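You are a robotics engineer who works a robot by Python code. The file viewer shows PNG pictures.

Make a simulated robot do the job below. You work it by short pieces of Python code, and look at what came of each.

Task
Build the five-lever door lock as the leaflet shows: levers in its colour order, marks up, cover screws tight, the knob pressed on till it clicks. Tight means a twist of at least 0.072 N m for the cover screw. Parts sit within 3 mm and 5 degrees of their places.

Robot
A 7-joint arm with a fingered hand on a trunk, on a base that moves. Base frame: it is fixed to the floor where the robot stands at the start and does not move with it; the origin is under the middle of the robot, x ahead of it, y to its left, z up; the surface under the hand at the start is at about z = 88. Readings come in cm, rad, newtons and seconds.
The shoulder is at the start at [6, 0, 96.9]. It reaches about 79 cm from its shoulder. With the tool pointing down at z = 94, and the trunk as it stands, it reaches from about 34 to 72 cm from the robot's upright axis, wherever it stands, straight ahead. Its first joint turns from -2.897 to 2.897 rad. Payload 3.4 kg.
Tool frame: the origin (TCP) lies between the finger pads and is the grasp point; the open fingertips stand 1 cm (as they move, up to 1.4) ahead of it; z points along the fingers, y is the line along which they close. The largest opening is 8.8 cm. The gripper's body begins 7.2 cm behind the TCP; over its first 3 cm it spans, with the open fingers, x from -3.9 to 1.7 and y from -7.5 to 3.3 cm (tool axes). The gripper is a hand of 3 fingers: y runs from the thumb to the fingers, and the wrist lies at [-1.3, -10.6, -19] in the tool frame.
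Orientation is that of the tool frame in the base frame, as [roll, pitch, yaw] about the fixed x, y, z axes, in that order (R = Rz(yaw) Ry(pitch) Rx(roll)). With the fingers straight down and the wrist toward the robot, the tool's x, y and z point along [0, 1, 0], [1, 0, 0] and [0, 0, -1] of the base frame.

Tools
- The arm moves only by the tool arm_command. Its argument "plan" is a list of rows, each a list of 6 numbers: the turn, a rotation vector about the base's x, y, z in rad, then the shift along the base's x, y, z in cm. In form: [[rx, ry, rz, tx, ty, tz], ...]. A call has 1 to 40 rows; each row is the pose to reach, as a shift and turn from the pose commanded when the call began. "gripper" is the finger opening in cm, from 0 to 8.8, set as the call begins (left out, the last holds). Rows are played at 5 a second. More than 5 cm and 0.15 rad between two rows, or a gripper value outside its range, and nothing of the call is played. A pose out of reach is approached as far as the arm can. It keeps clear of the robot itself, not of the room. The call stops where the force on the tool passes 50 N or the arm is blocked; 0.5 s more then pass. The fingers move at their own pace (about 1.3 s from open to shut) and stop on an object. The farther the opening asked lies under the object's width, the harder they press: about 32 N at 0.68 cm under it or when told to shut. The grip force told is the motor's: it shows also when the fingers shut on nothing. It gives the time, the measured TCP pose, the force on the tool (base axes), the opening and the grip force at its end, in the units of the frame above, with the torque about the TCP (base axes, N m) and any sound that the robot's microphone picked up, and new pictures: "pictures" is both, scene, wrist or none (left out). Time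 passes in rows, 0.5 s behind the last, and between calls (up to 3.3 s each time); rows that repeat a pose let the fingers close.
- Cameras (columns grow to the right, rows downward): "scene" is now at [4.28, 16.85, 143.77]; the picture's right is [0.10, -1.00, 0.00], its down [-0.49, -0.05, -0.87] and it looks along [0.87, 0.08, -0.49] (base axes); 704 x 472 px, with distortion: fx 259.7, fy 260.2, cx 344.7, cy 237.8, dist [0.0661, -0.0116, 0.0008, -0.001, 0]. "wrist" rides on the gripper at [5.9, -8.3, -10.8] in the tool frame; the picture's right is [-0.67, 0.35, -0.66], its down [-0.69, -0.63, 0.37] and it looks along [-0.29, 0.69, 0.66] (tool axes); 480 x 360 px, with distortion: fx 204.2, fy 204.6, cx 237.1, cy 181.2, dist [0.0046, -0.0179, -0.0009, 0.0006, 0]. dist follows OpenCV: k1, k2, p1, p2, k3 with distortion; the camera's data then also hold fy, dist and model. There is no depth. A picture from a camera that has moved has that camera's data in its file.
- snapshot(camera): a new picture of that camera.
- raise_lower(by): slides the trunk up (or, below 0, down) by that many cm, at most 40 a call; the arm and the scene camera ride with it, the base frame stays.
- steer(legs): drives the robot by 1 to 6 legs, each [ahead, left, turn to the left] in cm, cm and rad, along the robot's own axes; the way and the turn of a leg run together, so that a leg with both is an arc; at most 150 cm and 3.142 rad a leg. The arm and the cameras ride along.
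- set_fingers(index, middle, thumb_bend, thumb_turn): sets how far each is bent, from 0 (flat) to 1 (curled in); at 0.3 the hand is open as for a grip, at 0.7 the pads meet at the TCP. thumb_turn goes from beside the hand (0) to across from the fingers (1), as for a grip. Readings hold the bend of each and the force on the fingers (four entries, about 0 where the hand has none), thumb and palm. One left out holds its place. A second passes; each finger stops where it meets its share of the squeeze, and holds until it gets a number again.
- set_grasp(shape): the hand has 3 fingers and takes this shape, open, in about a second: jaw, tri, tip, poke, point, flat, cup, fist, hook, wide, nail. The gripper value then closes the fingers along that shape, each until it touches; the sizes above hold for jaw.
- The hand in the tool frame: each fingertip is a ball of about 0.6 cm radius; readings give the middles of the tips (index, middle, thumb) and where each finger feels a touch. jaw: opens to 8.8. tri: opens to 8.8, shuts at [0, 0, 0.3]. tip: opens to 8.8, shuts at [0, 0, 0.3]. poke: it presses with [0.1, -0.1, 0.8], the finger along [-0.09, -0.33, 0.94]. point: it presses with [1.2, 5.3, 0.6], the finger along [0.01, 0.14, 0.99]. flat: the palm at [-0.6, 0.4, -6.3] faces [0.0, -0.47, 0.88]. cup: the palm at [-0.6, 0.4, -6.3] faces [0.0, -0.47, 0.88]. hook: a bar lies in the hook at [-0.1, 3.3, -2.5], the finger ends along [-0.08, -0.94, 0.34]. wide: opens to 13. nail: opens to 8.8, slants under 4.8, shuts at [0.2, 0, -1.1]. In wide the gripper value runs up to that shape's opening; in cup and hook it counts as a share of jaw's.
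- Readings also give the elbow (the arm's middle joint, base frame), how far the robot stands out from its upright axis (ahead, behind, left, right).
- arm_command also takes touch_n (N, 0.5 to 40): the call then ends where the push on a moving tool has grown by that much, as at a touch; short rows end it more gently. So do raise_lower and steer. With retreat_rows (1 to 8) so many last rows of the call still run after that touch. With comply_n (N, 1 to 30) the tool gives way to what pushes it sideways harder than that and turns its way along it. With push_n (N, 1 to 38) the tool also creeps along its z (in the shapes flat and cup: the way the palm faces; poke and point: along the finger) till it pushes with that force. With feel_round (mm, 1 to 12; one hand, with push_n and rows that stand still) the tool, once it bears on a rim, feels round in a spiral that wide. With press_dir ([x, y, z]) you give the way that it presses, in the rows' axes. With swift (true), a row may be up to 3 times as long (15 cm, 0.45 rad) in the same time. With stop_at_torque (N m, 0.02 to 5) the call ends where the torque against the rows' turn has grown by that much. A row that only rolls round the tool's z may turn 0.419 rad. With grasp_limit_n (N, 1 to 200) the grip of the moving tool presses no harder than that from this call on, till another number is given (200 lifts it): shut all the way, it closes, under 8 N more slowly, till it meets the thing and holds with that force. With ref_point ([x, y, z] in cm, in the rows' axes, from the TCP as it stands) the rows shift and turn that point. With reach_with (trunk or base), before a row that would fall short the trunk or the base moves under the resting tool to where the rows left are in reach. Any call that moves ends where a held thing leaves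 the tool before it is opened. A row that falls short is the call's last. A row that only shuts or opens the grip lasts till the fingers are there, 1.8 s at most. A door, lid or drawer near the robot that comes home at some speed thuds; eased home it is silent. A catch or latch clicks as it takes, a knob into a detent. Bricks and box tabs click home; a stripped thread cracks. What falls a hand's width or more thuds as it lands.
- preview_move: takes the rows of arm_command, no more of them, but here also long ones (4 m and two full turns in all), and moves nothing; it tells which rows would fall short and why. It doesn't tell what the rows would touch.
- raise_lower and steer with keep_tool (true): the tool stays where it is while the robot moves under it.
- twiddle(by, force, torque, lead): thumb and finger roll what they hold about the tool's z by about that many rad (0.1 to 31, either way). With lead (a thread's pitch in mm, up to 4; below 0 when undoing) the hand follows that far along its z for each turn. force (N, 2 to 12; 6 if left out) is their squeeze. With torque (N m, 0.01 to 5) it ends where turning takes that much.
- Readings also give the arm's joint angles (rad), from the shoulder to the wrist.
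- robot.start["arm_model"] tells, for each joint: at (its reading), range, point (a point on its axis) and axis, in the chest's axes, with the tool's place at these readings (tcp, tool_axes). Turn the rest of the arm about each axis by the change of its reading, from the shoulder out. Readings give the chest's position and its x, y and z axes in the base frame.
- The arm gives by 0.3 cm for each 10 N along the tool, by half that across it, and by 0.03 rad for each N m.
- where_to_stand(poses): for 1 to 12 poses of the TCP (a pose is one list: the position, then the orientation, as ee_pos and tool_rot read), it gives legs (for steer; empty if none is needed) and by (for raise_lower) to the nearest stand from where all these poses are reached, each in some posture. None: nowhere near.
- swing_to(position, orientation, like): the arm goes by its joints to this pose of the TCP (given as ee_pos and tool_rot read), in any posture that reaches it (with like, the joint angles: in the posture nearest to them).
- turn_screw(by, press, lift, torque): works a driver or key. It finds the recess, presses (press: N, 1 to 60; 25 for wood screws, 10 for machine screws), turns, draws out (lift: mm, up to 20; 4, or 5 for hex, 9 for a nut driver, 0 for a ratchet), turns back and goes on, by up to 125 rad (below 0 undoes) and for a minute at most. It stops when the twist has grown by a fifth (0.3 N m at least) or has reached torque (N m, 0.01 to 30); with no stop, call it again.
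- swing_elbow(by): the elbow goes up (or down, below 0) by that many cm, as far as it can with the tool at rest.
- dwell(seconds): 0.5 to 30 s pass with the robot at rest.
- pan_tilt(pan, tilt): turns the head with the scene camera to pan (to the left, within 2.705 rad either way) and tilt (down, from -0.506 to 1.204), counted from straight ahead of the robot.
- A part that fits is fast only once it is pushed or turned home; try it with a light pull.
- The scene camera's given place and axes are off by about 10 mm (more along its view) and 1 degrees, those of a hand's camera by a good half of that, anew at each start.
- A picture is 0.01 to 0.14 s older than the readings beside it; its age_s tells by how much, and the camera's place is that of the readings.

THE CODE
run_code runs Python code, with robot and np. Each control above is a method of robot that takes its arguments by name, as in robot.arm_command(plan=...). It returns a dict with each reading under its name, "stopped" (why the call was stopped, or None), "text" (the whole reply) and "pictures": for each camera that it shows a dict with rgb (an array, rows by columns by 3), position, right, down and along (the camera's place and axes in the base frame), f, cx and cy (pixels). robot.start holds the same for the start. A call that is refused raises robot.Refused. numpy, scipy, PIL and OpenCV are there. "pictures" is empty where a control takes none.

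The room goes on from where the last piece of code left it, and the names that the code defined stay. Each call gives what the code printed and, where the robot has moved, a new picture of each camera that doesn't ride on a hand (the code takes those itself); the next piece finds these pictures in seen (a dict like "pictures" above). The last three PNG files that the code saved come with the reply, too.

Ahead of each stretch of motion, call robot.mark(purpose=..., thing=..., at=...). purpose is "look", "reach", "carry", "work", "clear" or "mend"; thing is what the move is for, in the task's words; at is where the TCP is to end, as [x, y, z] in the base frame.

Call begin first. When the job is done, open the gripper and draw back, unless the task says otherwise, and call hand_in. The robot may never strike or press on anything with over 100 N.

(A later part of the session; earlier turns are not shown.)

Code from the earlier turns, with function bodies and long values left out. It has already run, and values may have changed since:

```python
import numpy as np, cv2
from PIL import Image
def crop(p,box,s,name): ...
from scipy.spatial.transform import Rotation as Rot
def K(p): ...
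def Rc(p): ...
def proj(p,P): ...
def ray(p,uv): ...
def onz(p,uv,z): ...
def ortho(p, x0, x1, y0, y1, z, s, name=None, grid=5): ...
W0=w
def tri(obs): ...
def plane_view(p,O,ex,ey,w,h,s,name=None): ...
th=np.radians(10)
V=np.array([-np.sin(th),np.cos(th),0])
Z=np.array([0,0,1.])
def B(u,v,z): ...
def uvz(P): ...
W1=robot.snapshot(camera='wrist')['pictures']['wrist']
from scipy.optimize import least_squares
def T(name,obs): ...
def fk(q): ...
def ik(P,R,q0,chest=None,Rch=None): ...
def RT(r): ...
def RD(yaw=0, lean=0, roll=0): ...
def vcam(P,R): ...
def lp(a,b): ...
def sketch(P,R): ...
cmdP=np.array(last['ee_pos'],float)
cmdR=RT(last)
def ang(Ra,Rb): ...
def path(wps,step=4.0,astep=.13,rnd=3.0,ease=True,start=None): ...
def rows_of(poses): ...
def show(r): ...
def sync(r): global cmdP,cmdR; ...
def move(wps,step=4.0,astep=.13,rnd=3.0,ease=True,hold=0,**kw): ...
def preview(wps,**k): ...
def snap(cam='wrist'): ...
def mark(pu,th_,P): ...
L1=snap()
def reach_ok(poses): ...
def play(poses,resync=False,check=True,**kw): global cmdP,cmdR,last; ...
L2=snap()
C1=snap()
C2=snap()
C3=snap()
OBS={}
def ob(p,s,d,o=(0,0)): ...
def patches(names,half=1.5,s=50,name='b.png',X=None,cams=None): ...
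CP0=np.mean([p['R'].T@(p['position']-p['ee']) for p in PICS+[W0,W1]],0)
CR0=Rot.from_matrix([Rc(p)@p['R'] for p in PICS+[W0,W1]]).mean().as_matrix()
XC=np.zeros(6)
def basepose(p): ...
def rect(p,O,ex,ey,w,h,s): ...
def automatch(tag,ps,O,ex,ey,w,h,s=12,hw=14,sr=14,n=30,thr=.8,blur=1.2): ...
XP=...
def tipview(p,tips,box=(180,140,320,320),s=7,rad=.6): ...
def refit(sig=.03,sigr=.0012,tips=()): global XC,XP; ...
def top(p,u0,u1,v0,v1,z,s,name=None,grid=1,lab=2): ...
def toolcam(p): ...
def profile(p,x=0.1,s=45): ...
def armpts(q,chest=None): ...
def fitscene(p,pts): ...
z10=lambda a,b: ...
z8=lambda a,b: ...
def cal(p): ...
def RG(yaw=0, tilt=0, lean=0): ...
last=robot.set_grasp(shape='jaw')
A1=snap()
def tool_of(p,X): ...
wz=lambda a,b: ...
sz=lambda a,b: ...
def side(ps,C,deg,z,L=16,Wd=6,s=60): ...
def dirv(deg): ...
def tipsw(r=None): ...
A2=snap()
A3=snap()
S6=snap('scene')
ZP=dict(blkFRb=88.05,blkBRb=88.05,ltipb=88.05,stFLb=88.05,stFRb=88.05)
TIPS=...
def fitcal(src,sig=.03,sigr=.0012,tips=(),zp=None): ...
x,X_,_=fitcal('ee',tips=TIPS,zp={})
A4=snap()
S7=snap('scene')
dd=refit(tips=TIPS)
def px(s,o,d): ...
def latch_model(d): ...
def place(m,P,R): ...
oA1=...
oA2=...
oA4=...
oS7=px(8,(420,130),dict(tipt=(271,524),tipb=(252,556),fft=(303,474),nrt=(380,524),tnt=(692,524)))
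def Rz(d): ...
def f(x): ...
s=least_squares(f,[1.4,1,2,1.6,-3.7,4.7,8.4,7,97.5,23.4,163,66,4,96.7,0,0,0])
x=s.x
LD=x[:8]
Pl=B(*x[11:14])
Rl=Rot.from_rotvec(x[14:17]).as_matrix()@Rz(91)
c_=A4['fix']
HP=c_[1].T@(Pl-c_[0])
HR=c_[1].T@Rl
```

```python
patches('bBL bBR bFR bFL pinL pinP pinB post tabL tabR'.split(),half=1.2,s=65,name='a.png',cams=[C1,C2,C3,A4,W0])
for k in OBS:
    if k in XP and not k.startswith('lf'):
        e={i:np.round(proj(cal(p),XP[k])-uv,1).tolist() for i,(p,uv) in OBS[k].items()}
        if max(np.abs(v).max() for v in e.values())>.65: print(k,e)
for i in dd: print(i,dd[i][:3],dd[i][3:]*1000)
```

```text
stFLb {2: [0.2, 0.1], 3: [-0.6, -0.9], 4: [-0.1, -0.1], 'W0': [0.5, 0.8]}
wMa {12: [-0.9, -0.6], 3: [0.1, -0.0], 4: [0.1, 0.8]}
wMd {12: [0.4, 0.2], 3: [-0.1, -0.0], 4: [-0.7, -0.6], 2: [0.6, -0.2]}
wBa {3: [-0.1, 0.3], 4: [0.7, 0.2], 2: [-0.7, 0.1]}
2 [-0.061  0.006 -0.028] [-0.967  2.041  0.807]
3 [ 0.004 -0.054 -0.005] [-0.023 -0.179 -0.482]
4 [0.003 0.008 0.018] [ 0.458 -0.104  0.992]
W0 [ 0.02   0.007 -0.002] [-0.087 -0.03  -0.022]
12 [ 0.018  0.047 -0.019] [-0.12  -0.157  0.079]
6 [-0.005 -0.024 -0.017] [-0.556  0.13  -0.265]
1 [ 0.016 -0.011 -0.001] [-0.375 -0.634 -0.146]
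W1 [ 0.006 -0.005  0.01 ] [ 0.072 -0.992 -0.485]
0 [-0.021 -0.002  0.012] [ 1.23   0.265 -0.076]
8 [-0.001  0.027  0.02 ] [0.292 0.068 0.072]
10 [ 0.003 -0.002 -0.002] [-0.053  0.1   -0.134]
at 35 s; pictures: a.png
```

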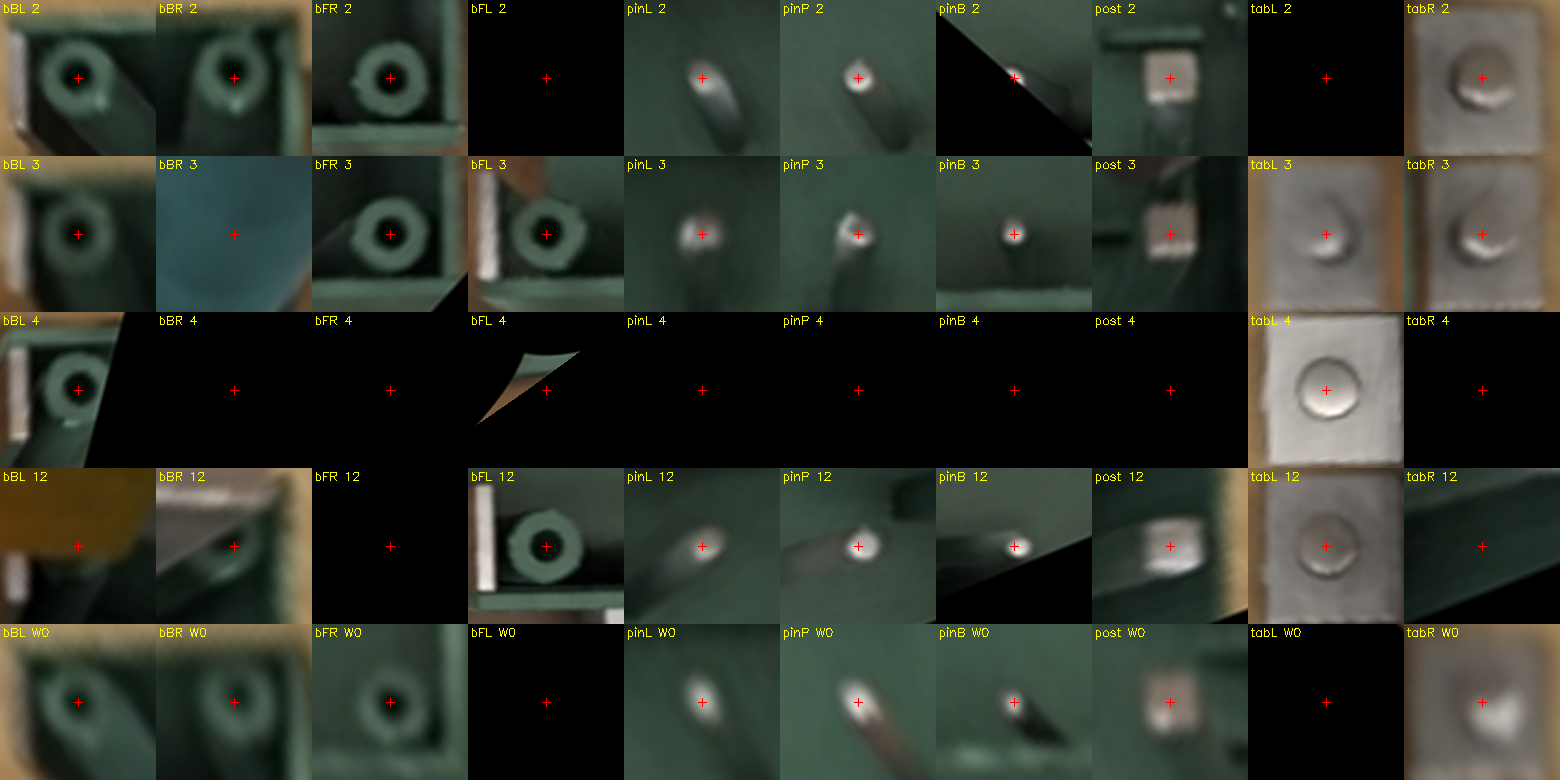

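```python
del OBS['bBR'][A4['id']]
for k in 'bBL bBR bFR bFL'.split(): ZP[k]=92.92
dd=refit(tips=TIPS)
bs=np.array([uvz(XP[k]) for k in('bBL','bBR','bFR','bFL')]);CC=bs.mean(0)
CA=np.degrees(np.arctan2((bs[1,0]+bs[2,0]-bs[0,0]-bs[3,0])/2,13.7)*.66+np.arctan2((bs[0,1]+bs[1,1]-bs[2,1]-bs[3,1])/2,9.94)*.34);print(CC,CA)
EA=dirv(CA);EB=dirv(CA+90)
def CB(a,b,z): return B(CC[0],CC[1],z)+a*EA+b*EB
def abz(P): d=np.asarray(P)-B(CC[0],CC[1],0);return np.array([d@EA,d@EB,d[2]])
for k in 'bBL bBR bFR bFL pinL pinP pinB post wMa wMb wMc wMd wFa wFb wFc wFd wBa wBb'.split(): print(k,abz(XP[k]))
lf=np.array([XP[k] for k in XP if k.startswith('lf')]);lc=lf.mean(0);ln=np.linalg.svd(lf-lc)[2][2];ln*=np.sign(ln[2]);lx=np.cross(Z,ln);lx/=np.linalg.norm(lx);lx*=-np.sign(lx@V);ly=np.cross(lx,ln);ly*=-np.sign(ly[2])
O_=XP['leafBL'];O_=O_-ln*((O_-lc)@ln)
Image.fromarray(np.vstack([plane_view(cal(p),O_+lx*16.5-ly*10,lx,ly,24,9.5,62) for p in(L1,L2)])).save('a.png')
Image.fromarray(np.hstack([plane_view(cal(L2),O_+lx*0-ly*16,lx,ly,9,7,85),plane_view(cal(L1),O_+lx*24.5-ly*25.5,lx,ly,9,7,85)])).save('b.png')
def f(x):
    m=latch_model(x[:8]);e=[]
    w1=place(m,B(x[8],x[9],88.05),Rz(x[10]));Rh=Rot.from_rotvec(x[14:17]).as_matrix()@np.diag([1,-1,-1.]);w2=place(m,x[11:14],Rh)
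    for p,o,w_ in((cal(A1),oA1,w1),(cal(A2),oA2,w1),(toolcam(A4),oA4,w2)):
        for k in o:
            if not(o is oA1 and k in('nrb',)): e.append((proj(p,w_[k])-o[k])/.4)
    loc=(np.array([[0.53,0.58,0.27],[-0.76,0.5,0.34],[0.02,-0.85,0.11]])-x[11:14])@Rh
    e.append((loc[:,1]-np.array([-1,-1,1])*x[0]/2)/.05);e.append([(x[0]-1.4)/.03])
    return np.concatenate(e)
s=least_squares(f,np.r_[LD,97.5,23.4,163,HP,0,0,0]);x=s.x;print(x[:8],x[8:11],x[11:14],np.degrees(x[14:17]));print(np.round(s.fun,1))
LD=x[:8];HP=x[11:14];HR=Rot.from_rotvec(x[14:17]).as_matrix()@np.diag([1,-1,-1.])
def drawlines(p,segs,box,s,c=None,im=None,col=(255,0,0)):
    c=c or cal(p)
    if im is None: im=np.array(Image.fromarray(p['rgb']).crop(box).resize((int((box[2]-box[0])*s),int((box[3]-box[1])*s)),Image.BICUBIC))
    for a,b in segs:
        q=(proj(c,np.linspace(a,b,8))+.5-box[:2])*s-.5
        if np.abs(q).max()<8000: cv2.polylines(im,[(q*16).astype(np.int32)],False,col,1,cv2.LINE_AA,4)
    return im
def prism(xy,z0,z1):
    s=[]
    for i in range(len(xy)):
        a,b=xy[i],xy[(i+1)%len(xy)];s+=[((*a,z0),(*b,z0)),((*a,z1),(*b,z1)),((*a,z0),(*a,z1))]
    return np.array(s,float)
def latch_segs():
    ws,hs,wh,hh,xt,xs,xp,xf=LD
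    return np.vstack([prism([(xt,ws/2),(xs,ws/2),(xs,-ws/2),(xt,-ws/2)],0,hs),prism([(xs,wh/2),(xp,wh/2),(xf,-wh/2),(xs,-wh/2)],0,hh)])
Image.fromarray(drawlines(A4,latch_segs()@HR.T+HP,(140,130,310,310),6,c=toolcam(A4))).save('c.png')
```

```text
cost 62.9 n 307 dp [-0.121  0.093  0.319] +- [0.033 0.03  0.034] dr deg [0.393 0.441 0.398] +- [0.065 0.066 0.05 ]
[63.024  1.717 92.924] 0.8781624370772712
bBL [ 4.968  6.847 92.907]
bBR [ 4.943 -6.844 92.905]
bFR [-4.945 -6.854 92.933]
bFL [-4.966  6.85  92.951]
pinL [ 3.097  0.38  91.814]
pinP [-1.98  -0.783 93.437]
pinB [-4.601  1.978 92.201]
post [-0.4   -4.772 94.626]
wMa [ 0.03   7.919 92.926]
wMb [ 0.034  7.625 92.916]
wMc [ 1.993  7.912 92.773]
wMd [ 1.978  7.661 92.86 ]
wFa [-5.624  7.919 93.028]
wFb [-5.625  7.65  92.966]
wFc [-3.984  7.89  92.846]
wFd [-3.998  7.619 92.786]
wBa [ 4.188  7.917 92.881]
wBb [ 4.174  7.673 92.919]
[ 1.393  1.153  1.987  1.663 -3.763  5.182  8.58   7.301] [ 97.686  23.488 162.261] [-2.815 -0.495  1.413] [2.452 6.742 5.365]
[ 1.9  2.8 -1.5 -0.3  0.2 -0.5  0.2  0.1  1.1  1.9 -0.9 -0.7 -0.3  0.4 -0.3 -1.5 -0.3 -0.8  0.9 -0.   0.1 -0.2 -0.8  0.3  0.5  0.5  0.8 -1.   0.7 -0.2  1.4
 -0.4 -1.3  0.4  0.3  0.1 -1.2  0.4  0.1 -0.2 -0.2  0.3 -0.5 -1.   1.  -0.  -0.3 -1.1 -0.5 -0.2]
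at 35 s; pictures: a.png, b.png, c.png
```

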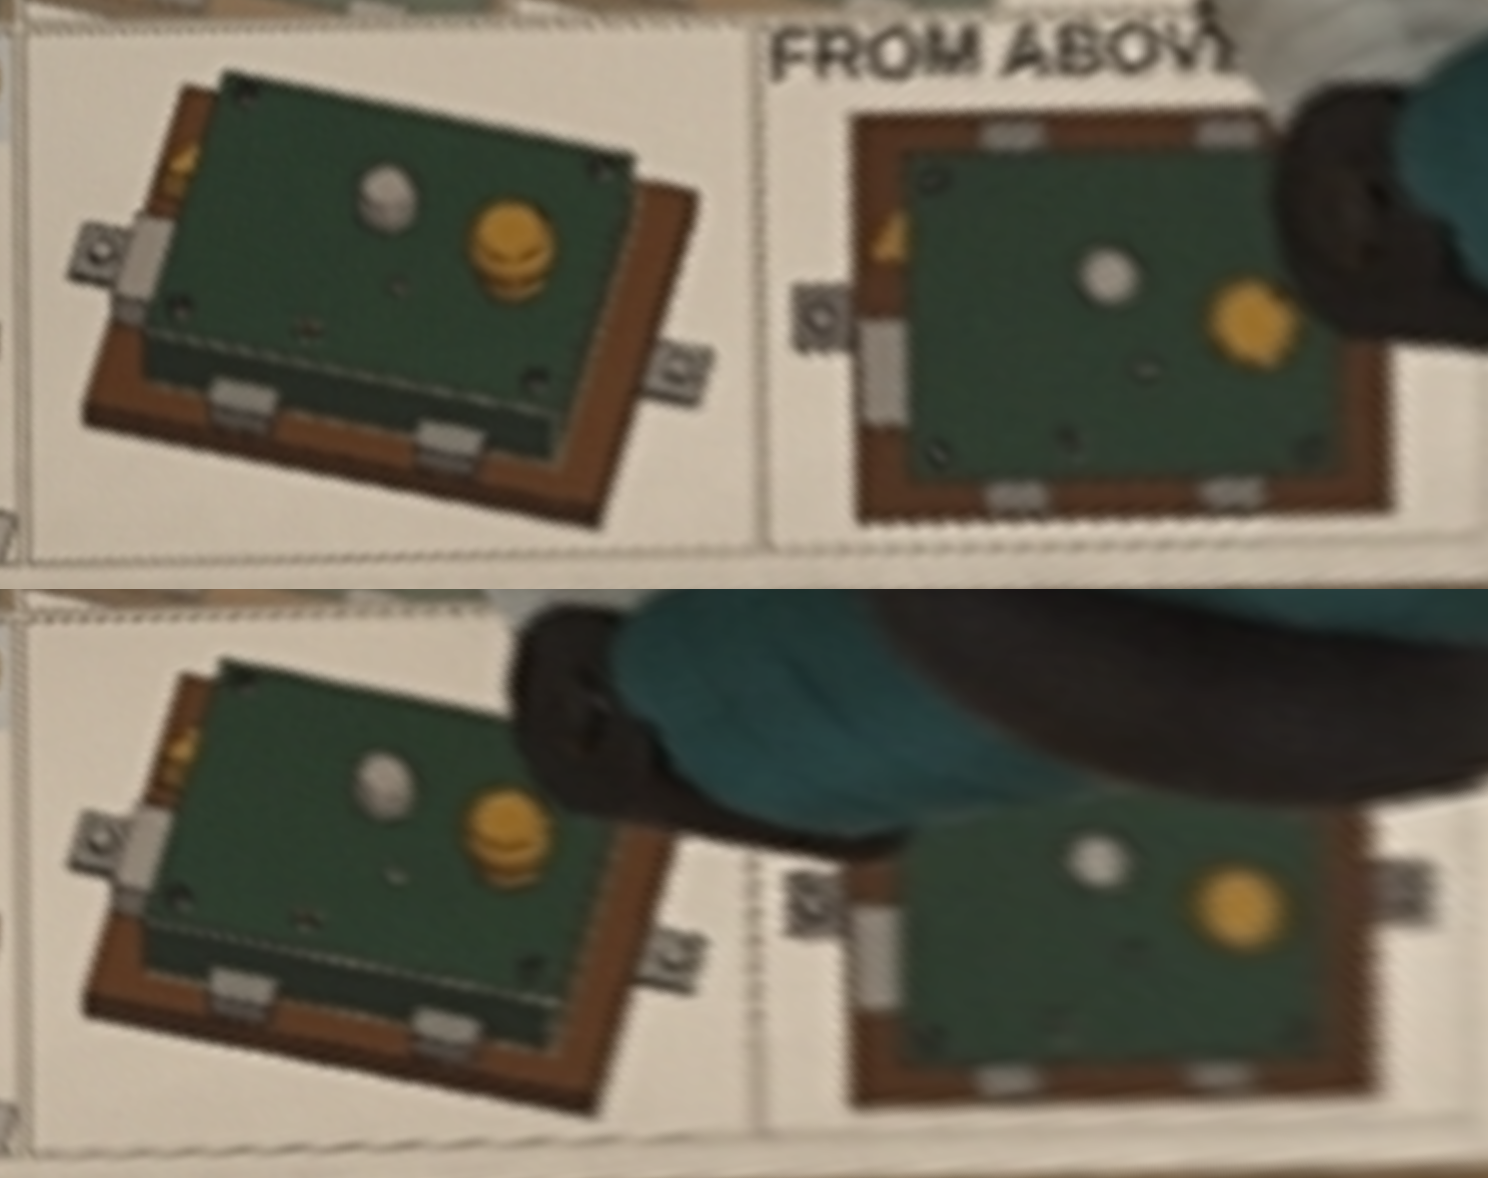

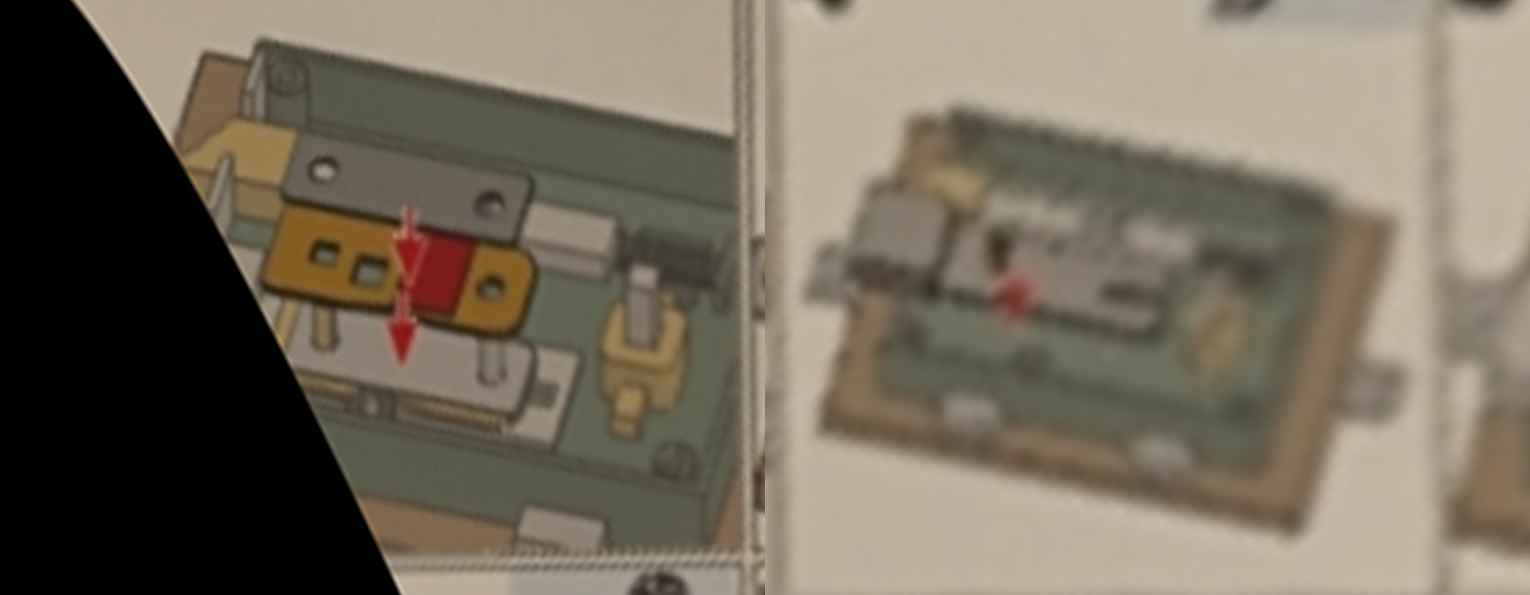

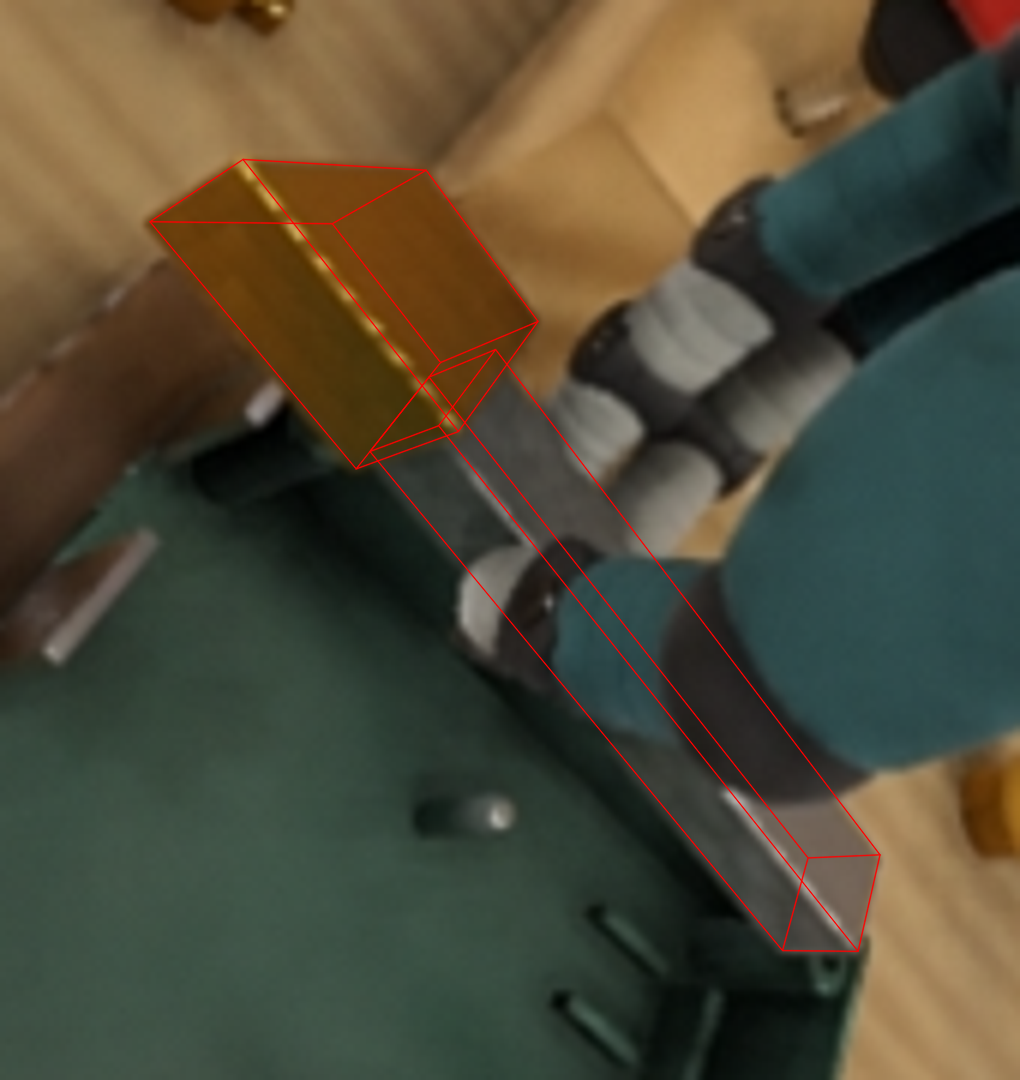

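```python
def axis_z(p,uv,X):
    c=cal(p);d=ray(c,uv);t=((X-c['position'])[:2]@d[:2])/(d[:2]@d[:2]);Q=c['position']+t*d;return Q[2],np.linalg.norm((Q-X)[:2])
z4=lambda a,b:(60+a/4.5-.5,100+b/4.5-.5)
print('floor',axis_z(A4,z4(686,746),XP['pinL']),axis_z(A4,z4(604,1021),XP['pinP']),axis_z(C2,(626/4-.5,1002/4-.5),XP['pinP']),axis_z(C1,(420/4-.5,635/4-.5),XP['pinL']))
for nm,a,b in[('iDIP',(625,358),(290,593)),('iPIP',(725,260),(255,520)),('mDIP',(700,415),(335,560))]:
    X,e=tri([(cal(A3),np.array(a)/5-.5+120),(cal(S6),np.array(b)/16-.5+[365,100])]);print(nm,tool_of(A3,X),e)
def held(P,R): 
    Rt=R@HR.T;return P-Rt@HP,Rt
RLt=Rz(90+CA)
Pt,Rt=held(CB(3.09,.66,93.35),RLt);print(uvz(Pt))
sync(last);move([(Pt,Rt)],step=2.5)
A5=snap()
def now_segs(p,segs): c=p.get('fix') or (p['ee'],p['R']);return (segs@HR.T+HP)@c[1].T+c[0]
def vline(X,z0,z1): return (np.r_[X[:2],z0],np.r_[X[:2],z1])
def case_segs():
    s=[]
    for a0,a1 in((-5.62,-3.99),(0.03,1.99),(4.19,5.62)):
        s+=[(CB(*a),CB(*b)) for a,b in prism([(a0,7.64),(a1,7.64),(a1,7.92),(a0,7.92)],89.65,92.9)]
    s+=[(CB(*a),CB(*b)) for a,b in prism([(-.8,-4.37),(0,-4.37),(0,-5.17),(-.8,-5.17)],89.65,94.63)]
    s+=[vline(XP[k],89.65,XP[k][2]) for k in('pinL','pinP','pinB')]
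    return s
bx=(60,110,330,360)
im=drawlines(A5,now_segs(A5,latch_segs()),bx,5);im=drawlines(A5,case_segs(),bx,5,im=im,col=(0,255,255));Image.fromarray(im).save('a.png')
print('latch',abz(A5['ee']+A5['R']@HP),abz(A5['ee']+A5['R']@(HP+HR@[7.5,0,0])),last['fingertips'])
```

```text
floor (np.float64(90.2058395298092), np.float64(0.028494187343014978)) (np.float64(90.25314999302483), np.float64(0.06218853813584012)) (np.float64(90.13320923560495), np.float64(0.018391468692528987)) (np.float64(90.09736377241617), np.float64(0.06068503934350543))
iDIP [ 0.732  1.626 -0.584] [array([-1.9, -0.1]), array([-0. , -0.5])]
iPIP [ 0.961  2.45  -2.508] [array([-1.4, -0.2]), array([ 0. , -0.3])]
mDIP [-0.018  0.944 -1.281] [array([-6.1, -1. ]), array([ 0.1, -1.5])]
[66.227  5.42  94.435]
t 36.6 uvz [66.294  5.512 94.27 ] rot [-6.6 -2.4  6.2] F [-0.8  0.7 -1.7] M [-0.03 -0.01  0.  ] w 0.97 g 17.5 ff [10.1, 6.3, 0.0, 0.1, 16.4, 0.1] stop None
   > touch: [[0.47, 0.56, 0.43], [-0.78, 0.56, 0.23], [0.15, -0.94, 0.19]]
   > joints allow a turn about the tool's z of: [0.349, -3.316]
latch [ 3.154  0.754 93.178] [ 3.164  8.254 93.196] [[0.54, 0.88, 0.31], [-0.81, 0.85, 0.22], [0.08, -1.16, 0.2]]
at 37 s; pictures: scene, a.png
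```

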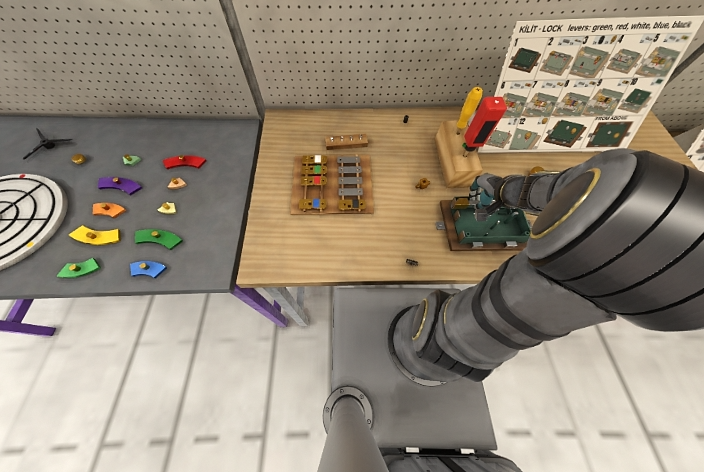

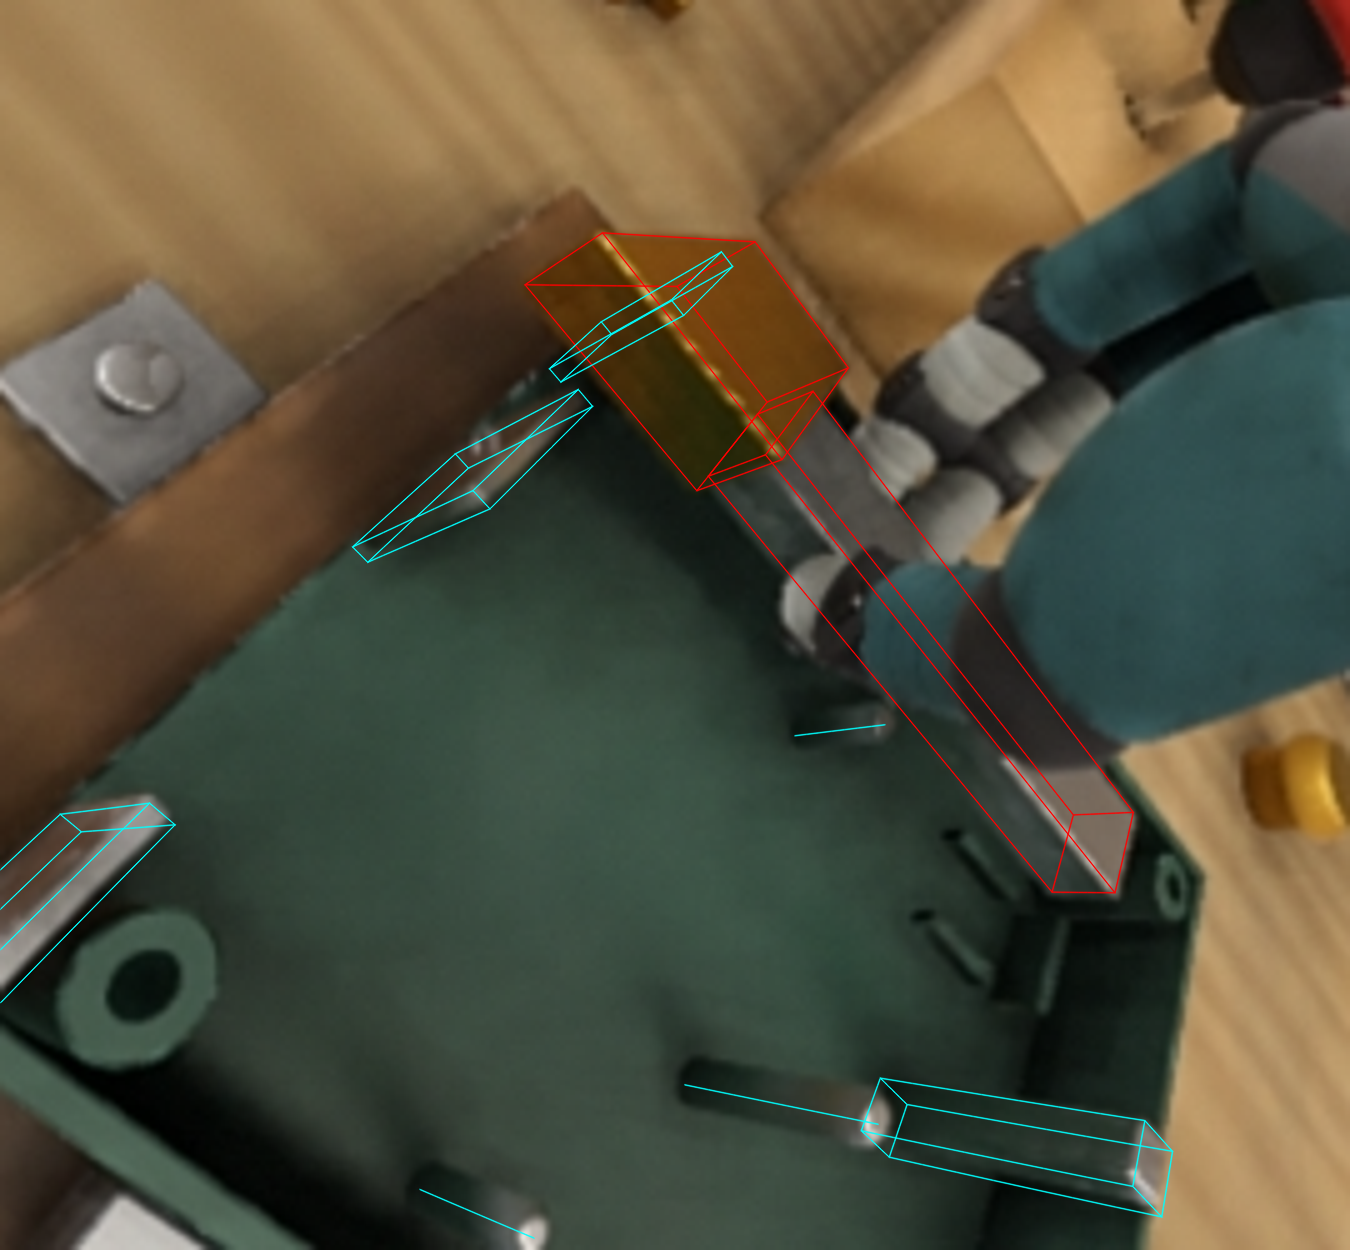

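```python
def heldnow(pt=(0,0,0)): return abz(np.array(last['ee_pos'])+RT(last)@(HP+HR@np.array(pt,float)))
sync(last)
Pt,Rt=held(CB(3.09,.66,90.0),RLt);P1_,_=held(CB(3.09,.66,92.95),RLt)
move([(P1_,Rt),(Pt,Rt)],step=.3,rnd=.05,ease=False,touch_n=3)
print(heldnow(),heldnow((7.5,0,0)),last['fingertips'])
A6=snap()
im=drawlines(A6,now_segs(A6,latch_segs()),bx,5);im=drawlines(A6,case_segs(),bx,5,im=im,col=(0,255,255));Image.fromarray(im).save('a.png')
```

```text
t 38.2 uvz [66.152  5.456 93.37 ] rot [-6.5 -2.4  6.2] F [ 0.8 -0.3 -1.2] M [ 0.03 -0.04  0.02] w 0.96 g 18.2 ff [9.4, 6.0, 0.0, 0.0, 15.4, 0.0] stop stopped in row 6: the force on the tool changed by as much as was asked; the commanded pose now lies on the row's line, as far along as the tool got
   > touch: [[0.52, 0.61, 0.31], [-0.84, 0.51, 0.29], [-0.01, -0.9, 0.24]]
   > joints allow a turn about the tool's z of: [0.349, -3.316]
   > stopped in row 6: the force on the tool changed by as much as was asked; the commanded pose now lies on the row's line, as far along as the tool got
[ 3.011  0.702 92.272] [ 3.021  8.202 92.305] [[0.54, 0.88, 0.31], [-0.83, 0.94, 0.31], [0.08, -1.16, 0.2]]
at 38 s; pictures: scene, a.png
```

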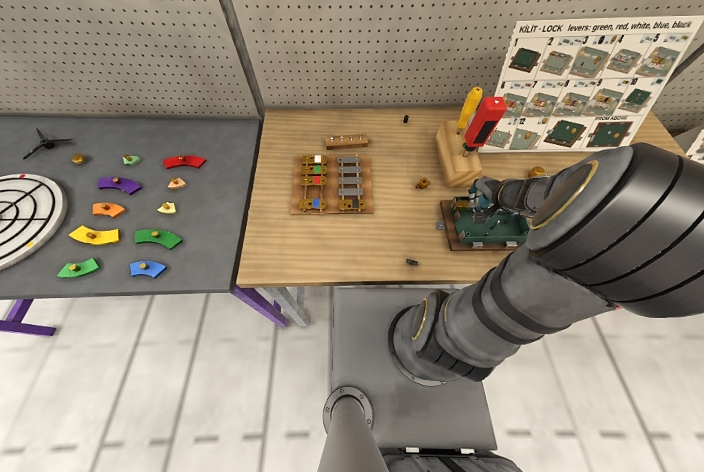

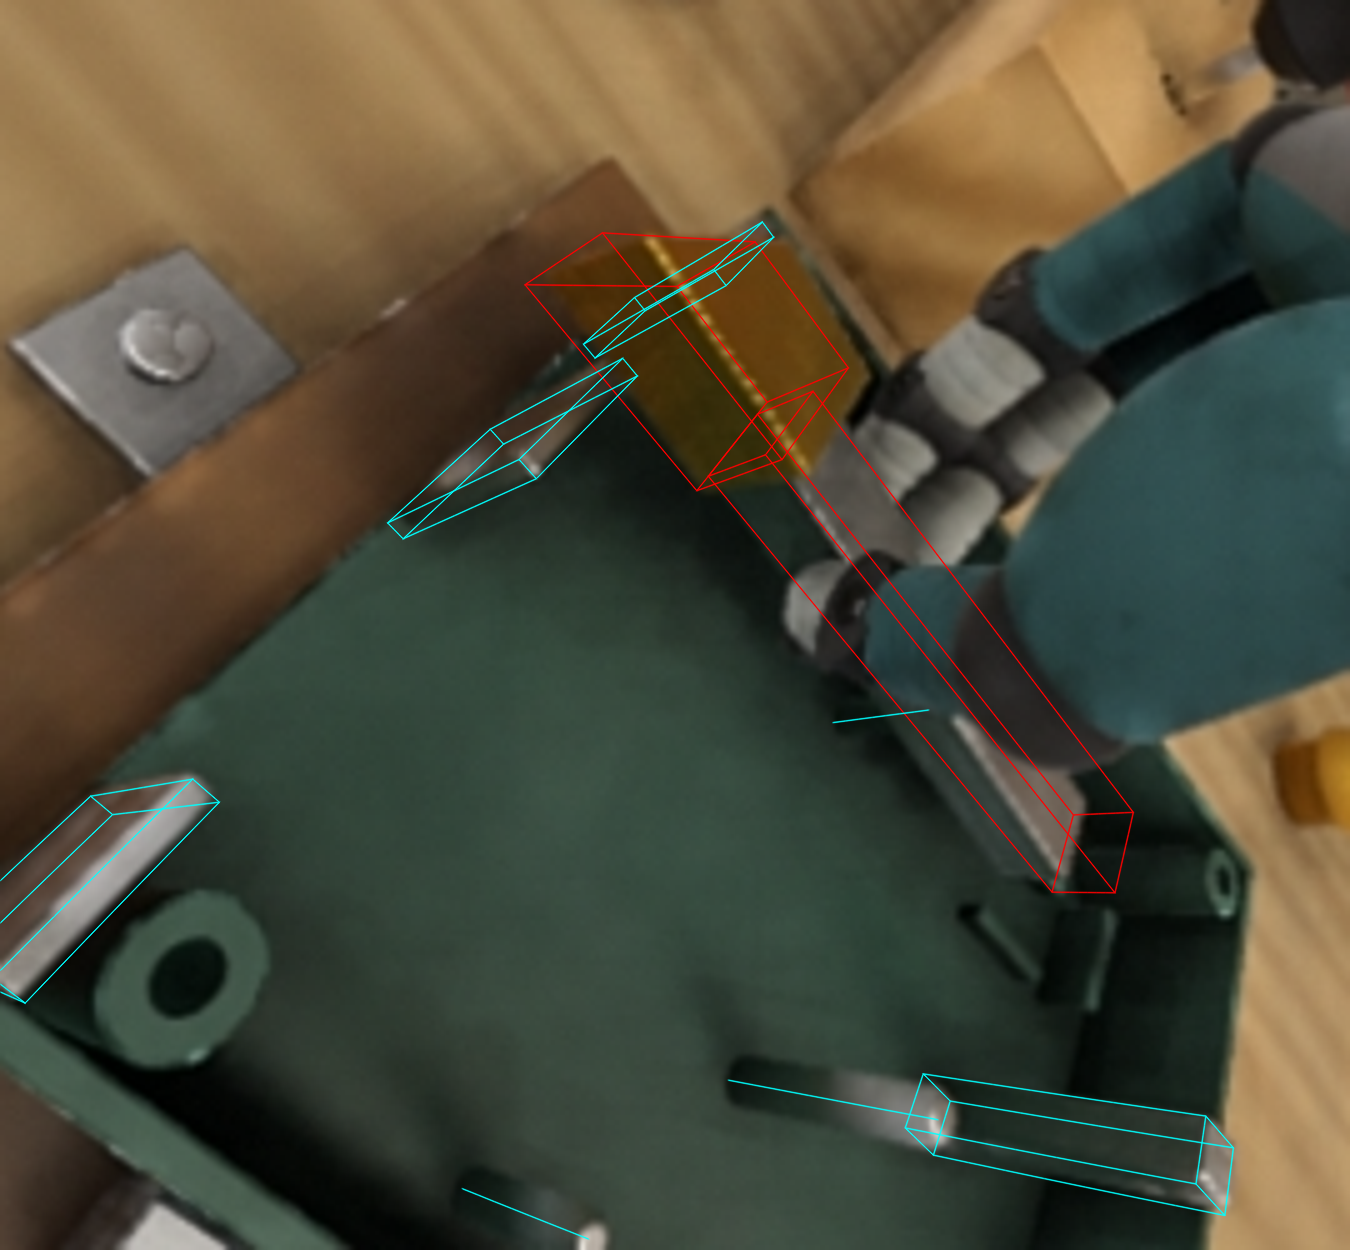

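```python
crop(A6,(150,140,300,300),8,'a.png')
def fit_held(p,o,model,HP0,HR0,touch=None,half=None,sig=.4):
    def f(x):
        Rh=Rot.from_rotvec(x[3:]).as_matrix()@HR0;e=[(proj(toolcam(p),x[:3]+Rh@model[k])-o[k])/sig for k in o]
        if touch is not None: loc=(np.array(touch)-x[:3])@Rh;e.append((np.abs(loc[:,1])-half)/.06)
        return np.concatenate(e)
    s=least_squares(f,np.r_[HP0,0,0,0]);print('res',np.round(s.fun,1),'d',s.x[:3]-HP0,np.degrees(s.x[3:]));return s.x[:3],Rot.from_rotvec(s.x[3:]).as_matrix()@HR0
LM={k:np.array(v)*[1,-1,1] for k,v in latch_model(LD).items()}
o=px(5,(60,110),dict(tipt=(648,238),fft=(775,245),frt=(873,375),nrt=(808,477),nrb=(700,491),tnt=(1066,880),tft=(1086,800),tnb=(1008,876)))
HP_old,HR_old=HP.copy(),HR.copy()
HP,HR=fit_held(A6,o,LM,HP,HR,[[0.52,0.61,0.31],[-0.84,0.51,0.29],[-0.01,-0.9,0.24]],.7)
for nm,pt in(('slot',(0,0,0)),('near edge at wall',(7.1,1,0)),('far edge at wall',(7.1,-1,0)),('tail',(-3.76,0,0))): print(nm,heldnow(pt))
print(np.degrees(uvz(Rot.from_matrix(RT(last)@HR@RLt.T).as_rotvec())))
im=drawlines(A6,now_segs(A6,latch_segs()),(150,140,300,300),8);im=drawlines(A6,case_segs(),(150,140,300,300),8,im=im,col=(0,255,255));Image.fromarray(im).save('b.png')
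S8=snap('scene');crop(S8,(435,170,535,250),12,'c.png')
```

```text
res [-1.2  0.1  4.2 -0.1 -4.5  0.3 -1.2 -1.6  3.   1.3  1.4 -0.5 -0.2  0.5 -1.2 -0.6  1.4  0.7  0. ] d [0.121 0.077 0.447] [ 0.399  7.984 -2.23 ]
slot [ 3.097  0.779 91.818]
near edge at wall [ 1.817  7.76  92.838]
far edge at wall [ 3.814  7.846 92.793]
tail [ 3.247 -2.941 91.289]
[8.028 1.598 2.387]
at 38 s; pictures: a.png, b.png, c.png
```

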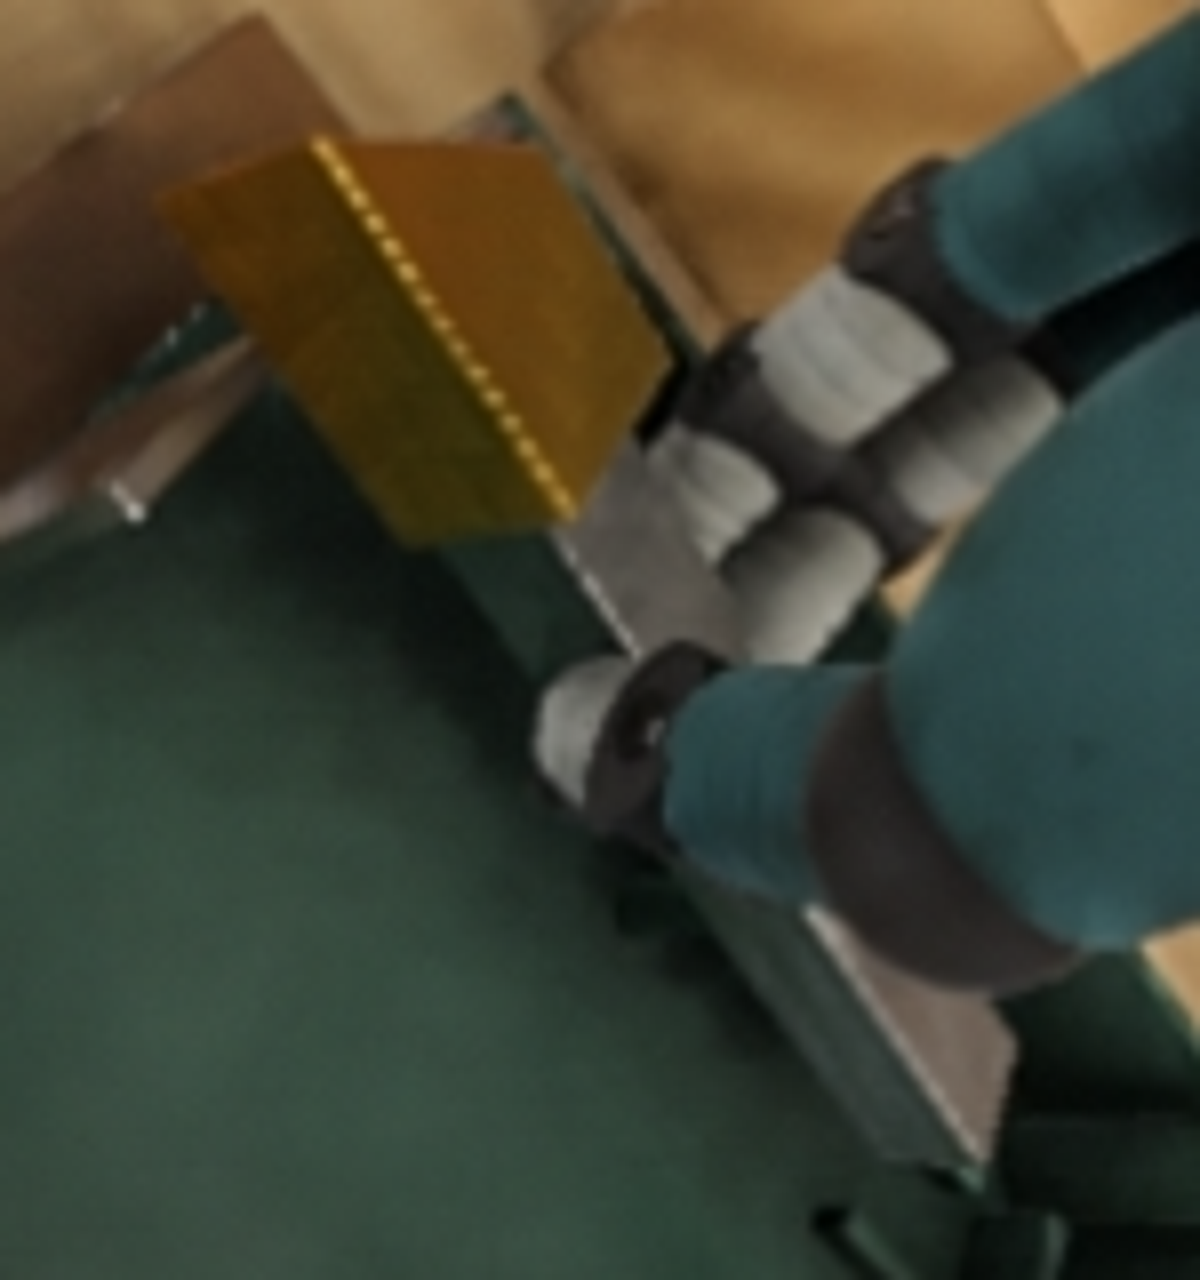

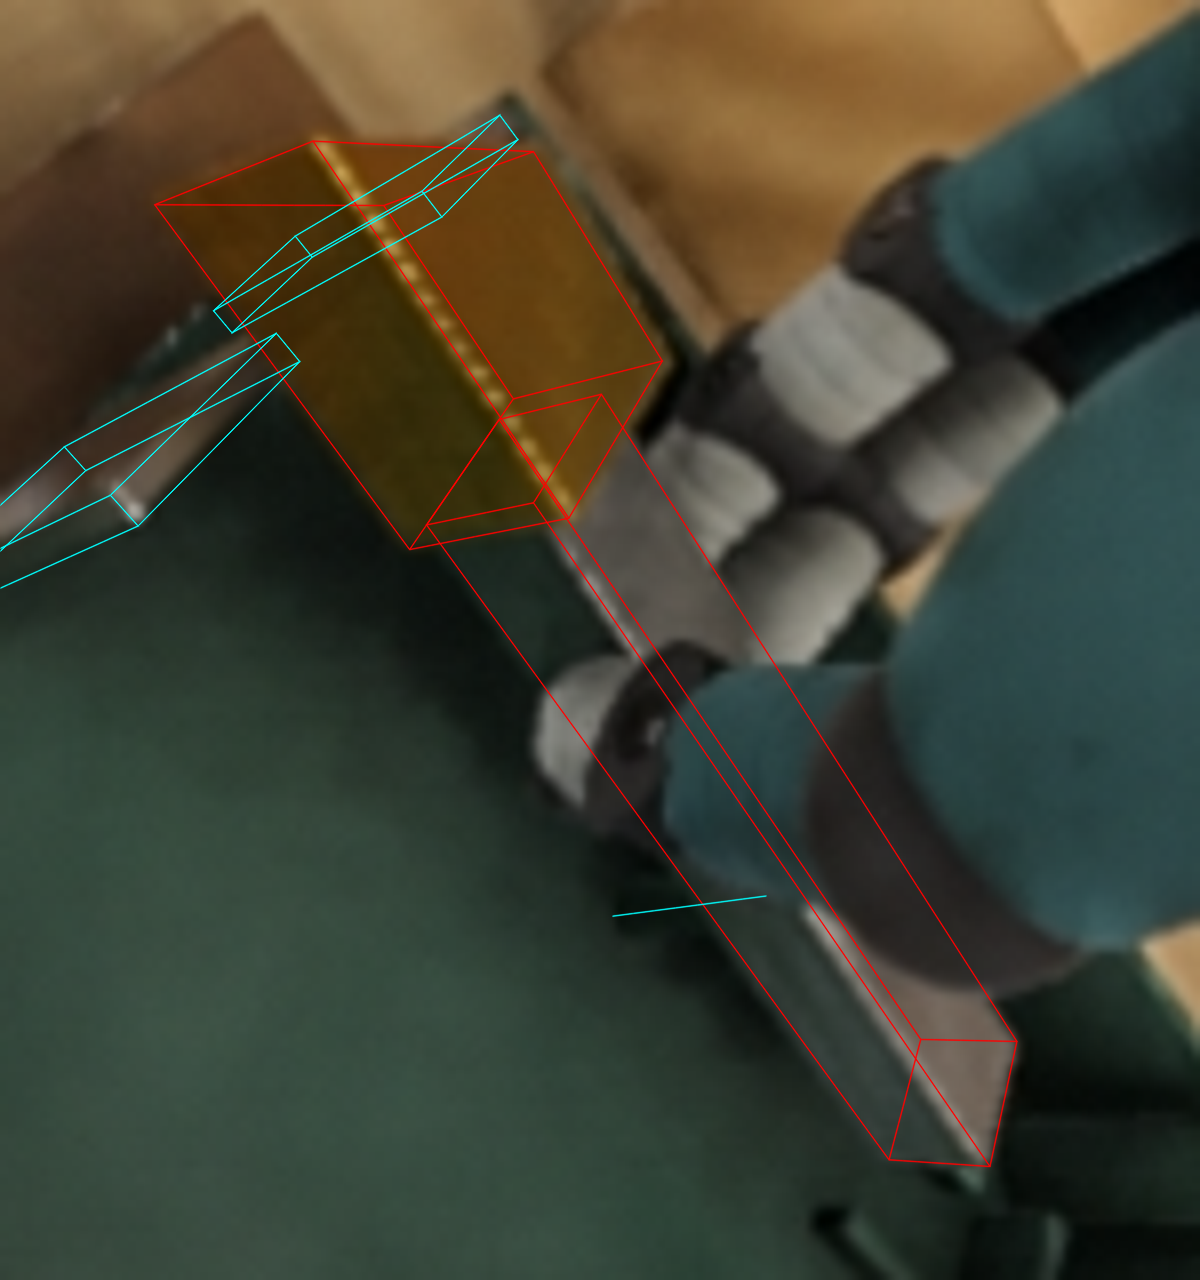

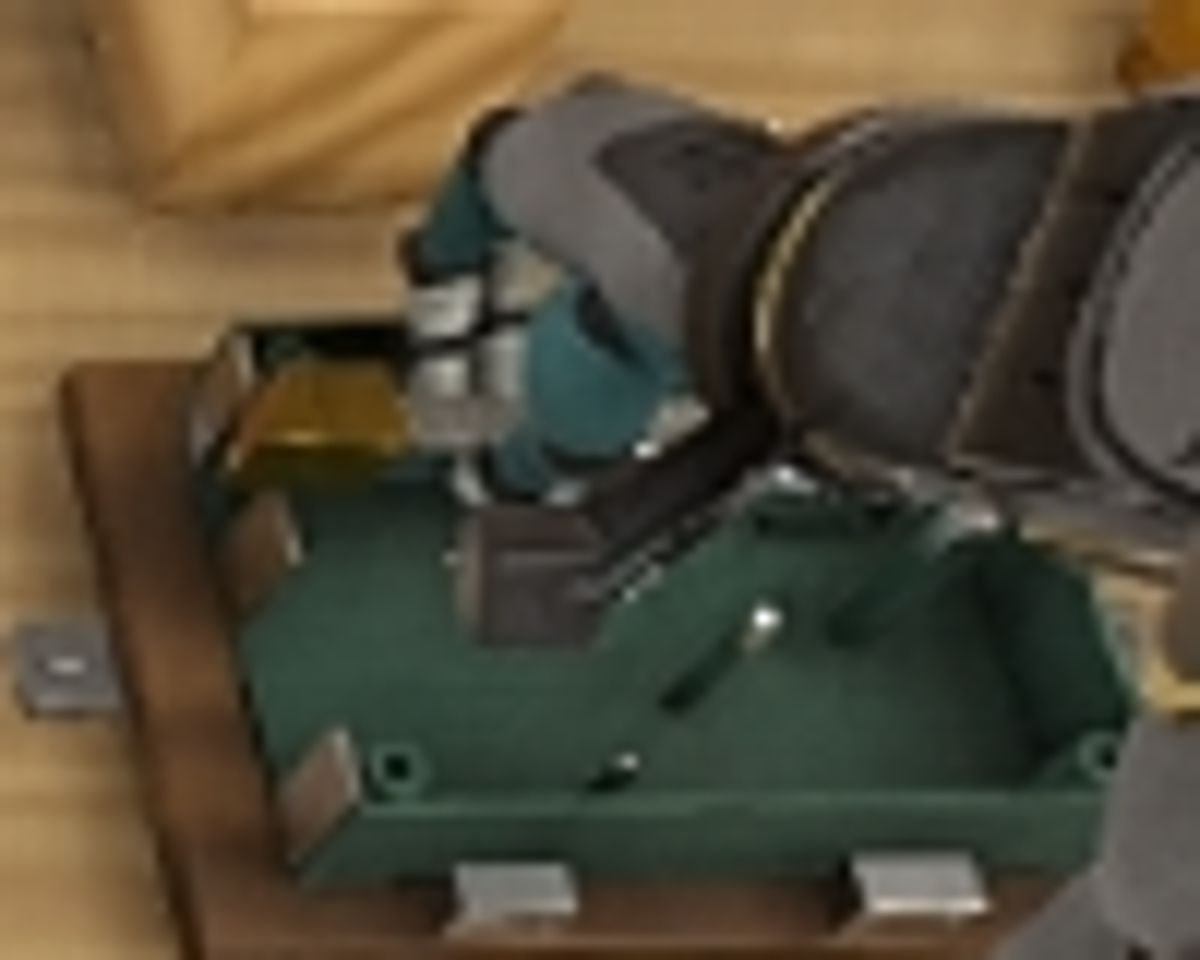

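```python
mark('mend','latch',B(66.2,5.4,92))
sync(last)
pv=cmdP+cmdR@HP;Rq=Rot.from_rotvec(Z*np.radians(-2.3)).as_matrix()
P2=pv+Rq@(cmdP-pv);R2=Rq@cmdR
play([(cmdP+Z*.25,cmdR),(P2+Z*.25,R2),(P2+Z*.2,R2)])
A7=snap()
for nm,pt in(('slot',(0,0,0)),('near edge at wall',(7.1,1,0)),('tail',(-3.76,0,0))): print(nm,heldnow(pt))
b2=(150,140,300,300)
im=drawlines(A7,now_segs(A7,latch_segs()),b2,8);im=drawlines(A7,case_segs(),b2,8,im=im,col=(0,255,255));Image.fromarray(im).save('b.png');crop(A7,b2,8,'a.png')
```

```text
t 39.3 uvz [66.22   5.322 93.49 ] rot [-6.7 -2.4  3.9] F [ 0.3 -0.8 -2. ] M [ 0.04 -0.02  0.  ] w 0.91 g 17.6 ff [8.8, 6.4, 0.0, 0.0, 15.2, 0.0] stop None
   > touch: [[0.41, 0.57, 0.27], [-0.76, 0.52, 0.17], [-0.07, -0.87, 0.23]]
   > joints allow a turn about the tool's z of: [0.175, -3.316]
slot [ 3.049  0.645 91.946]
near edge at wall [ 2.046  7.674 92.945]
tail [ 3.05  -3.079 91.428]
at 39 s; pictures: scene, b.png, a.png
```

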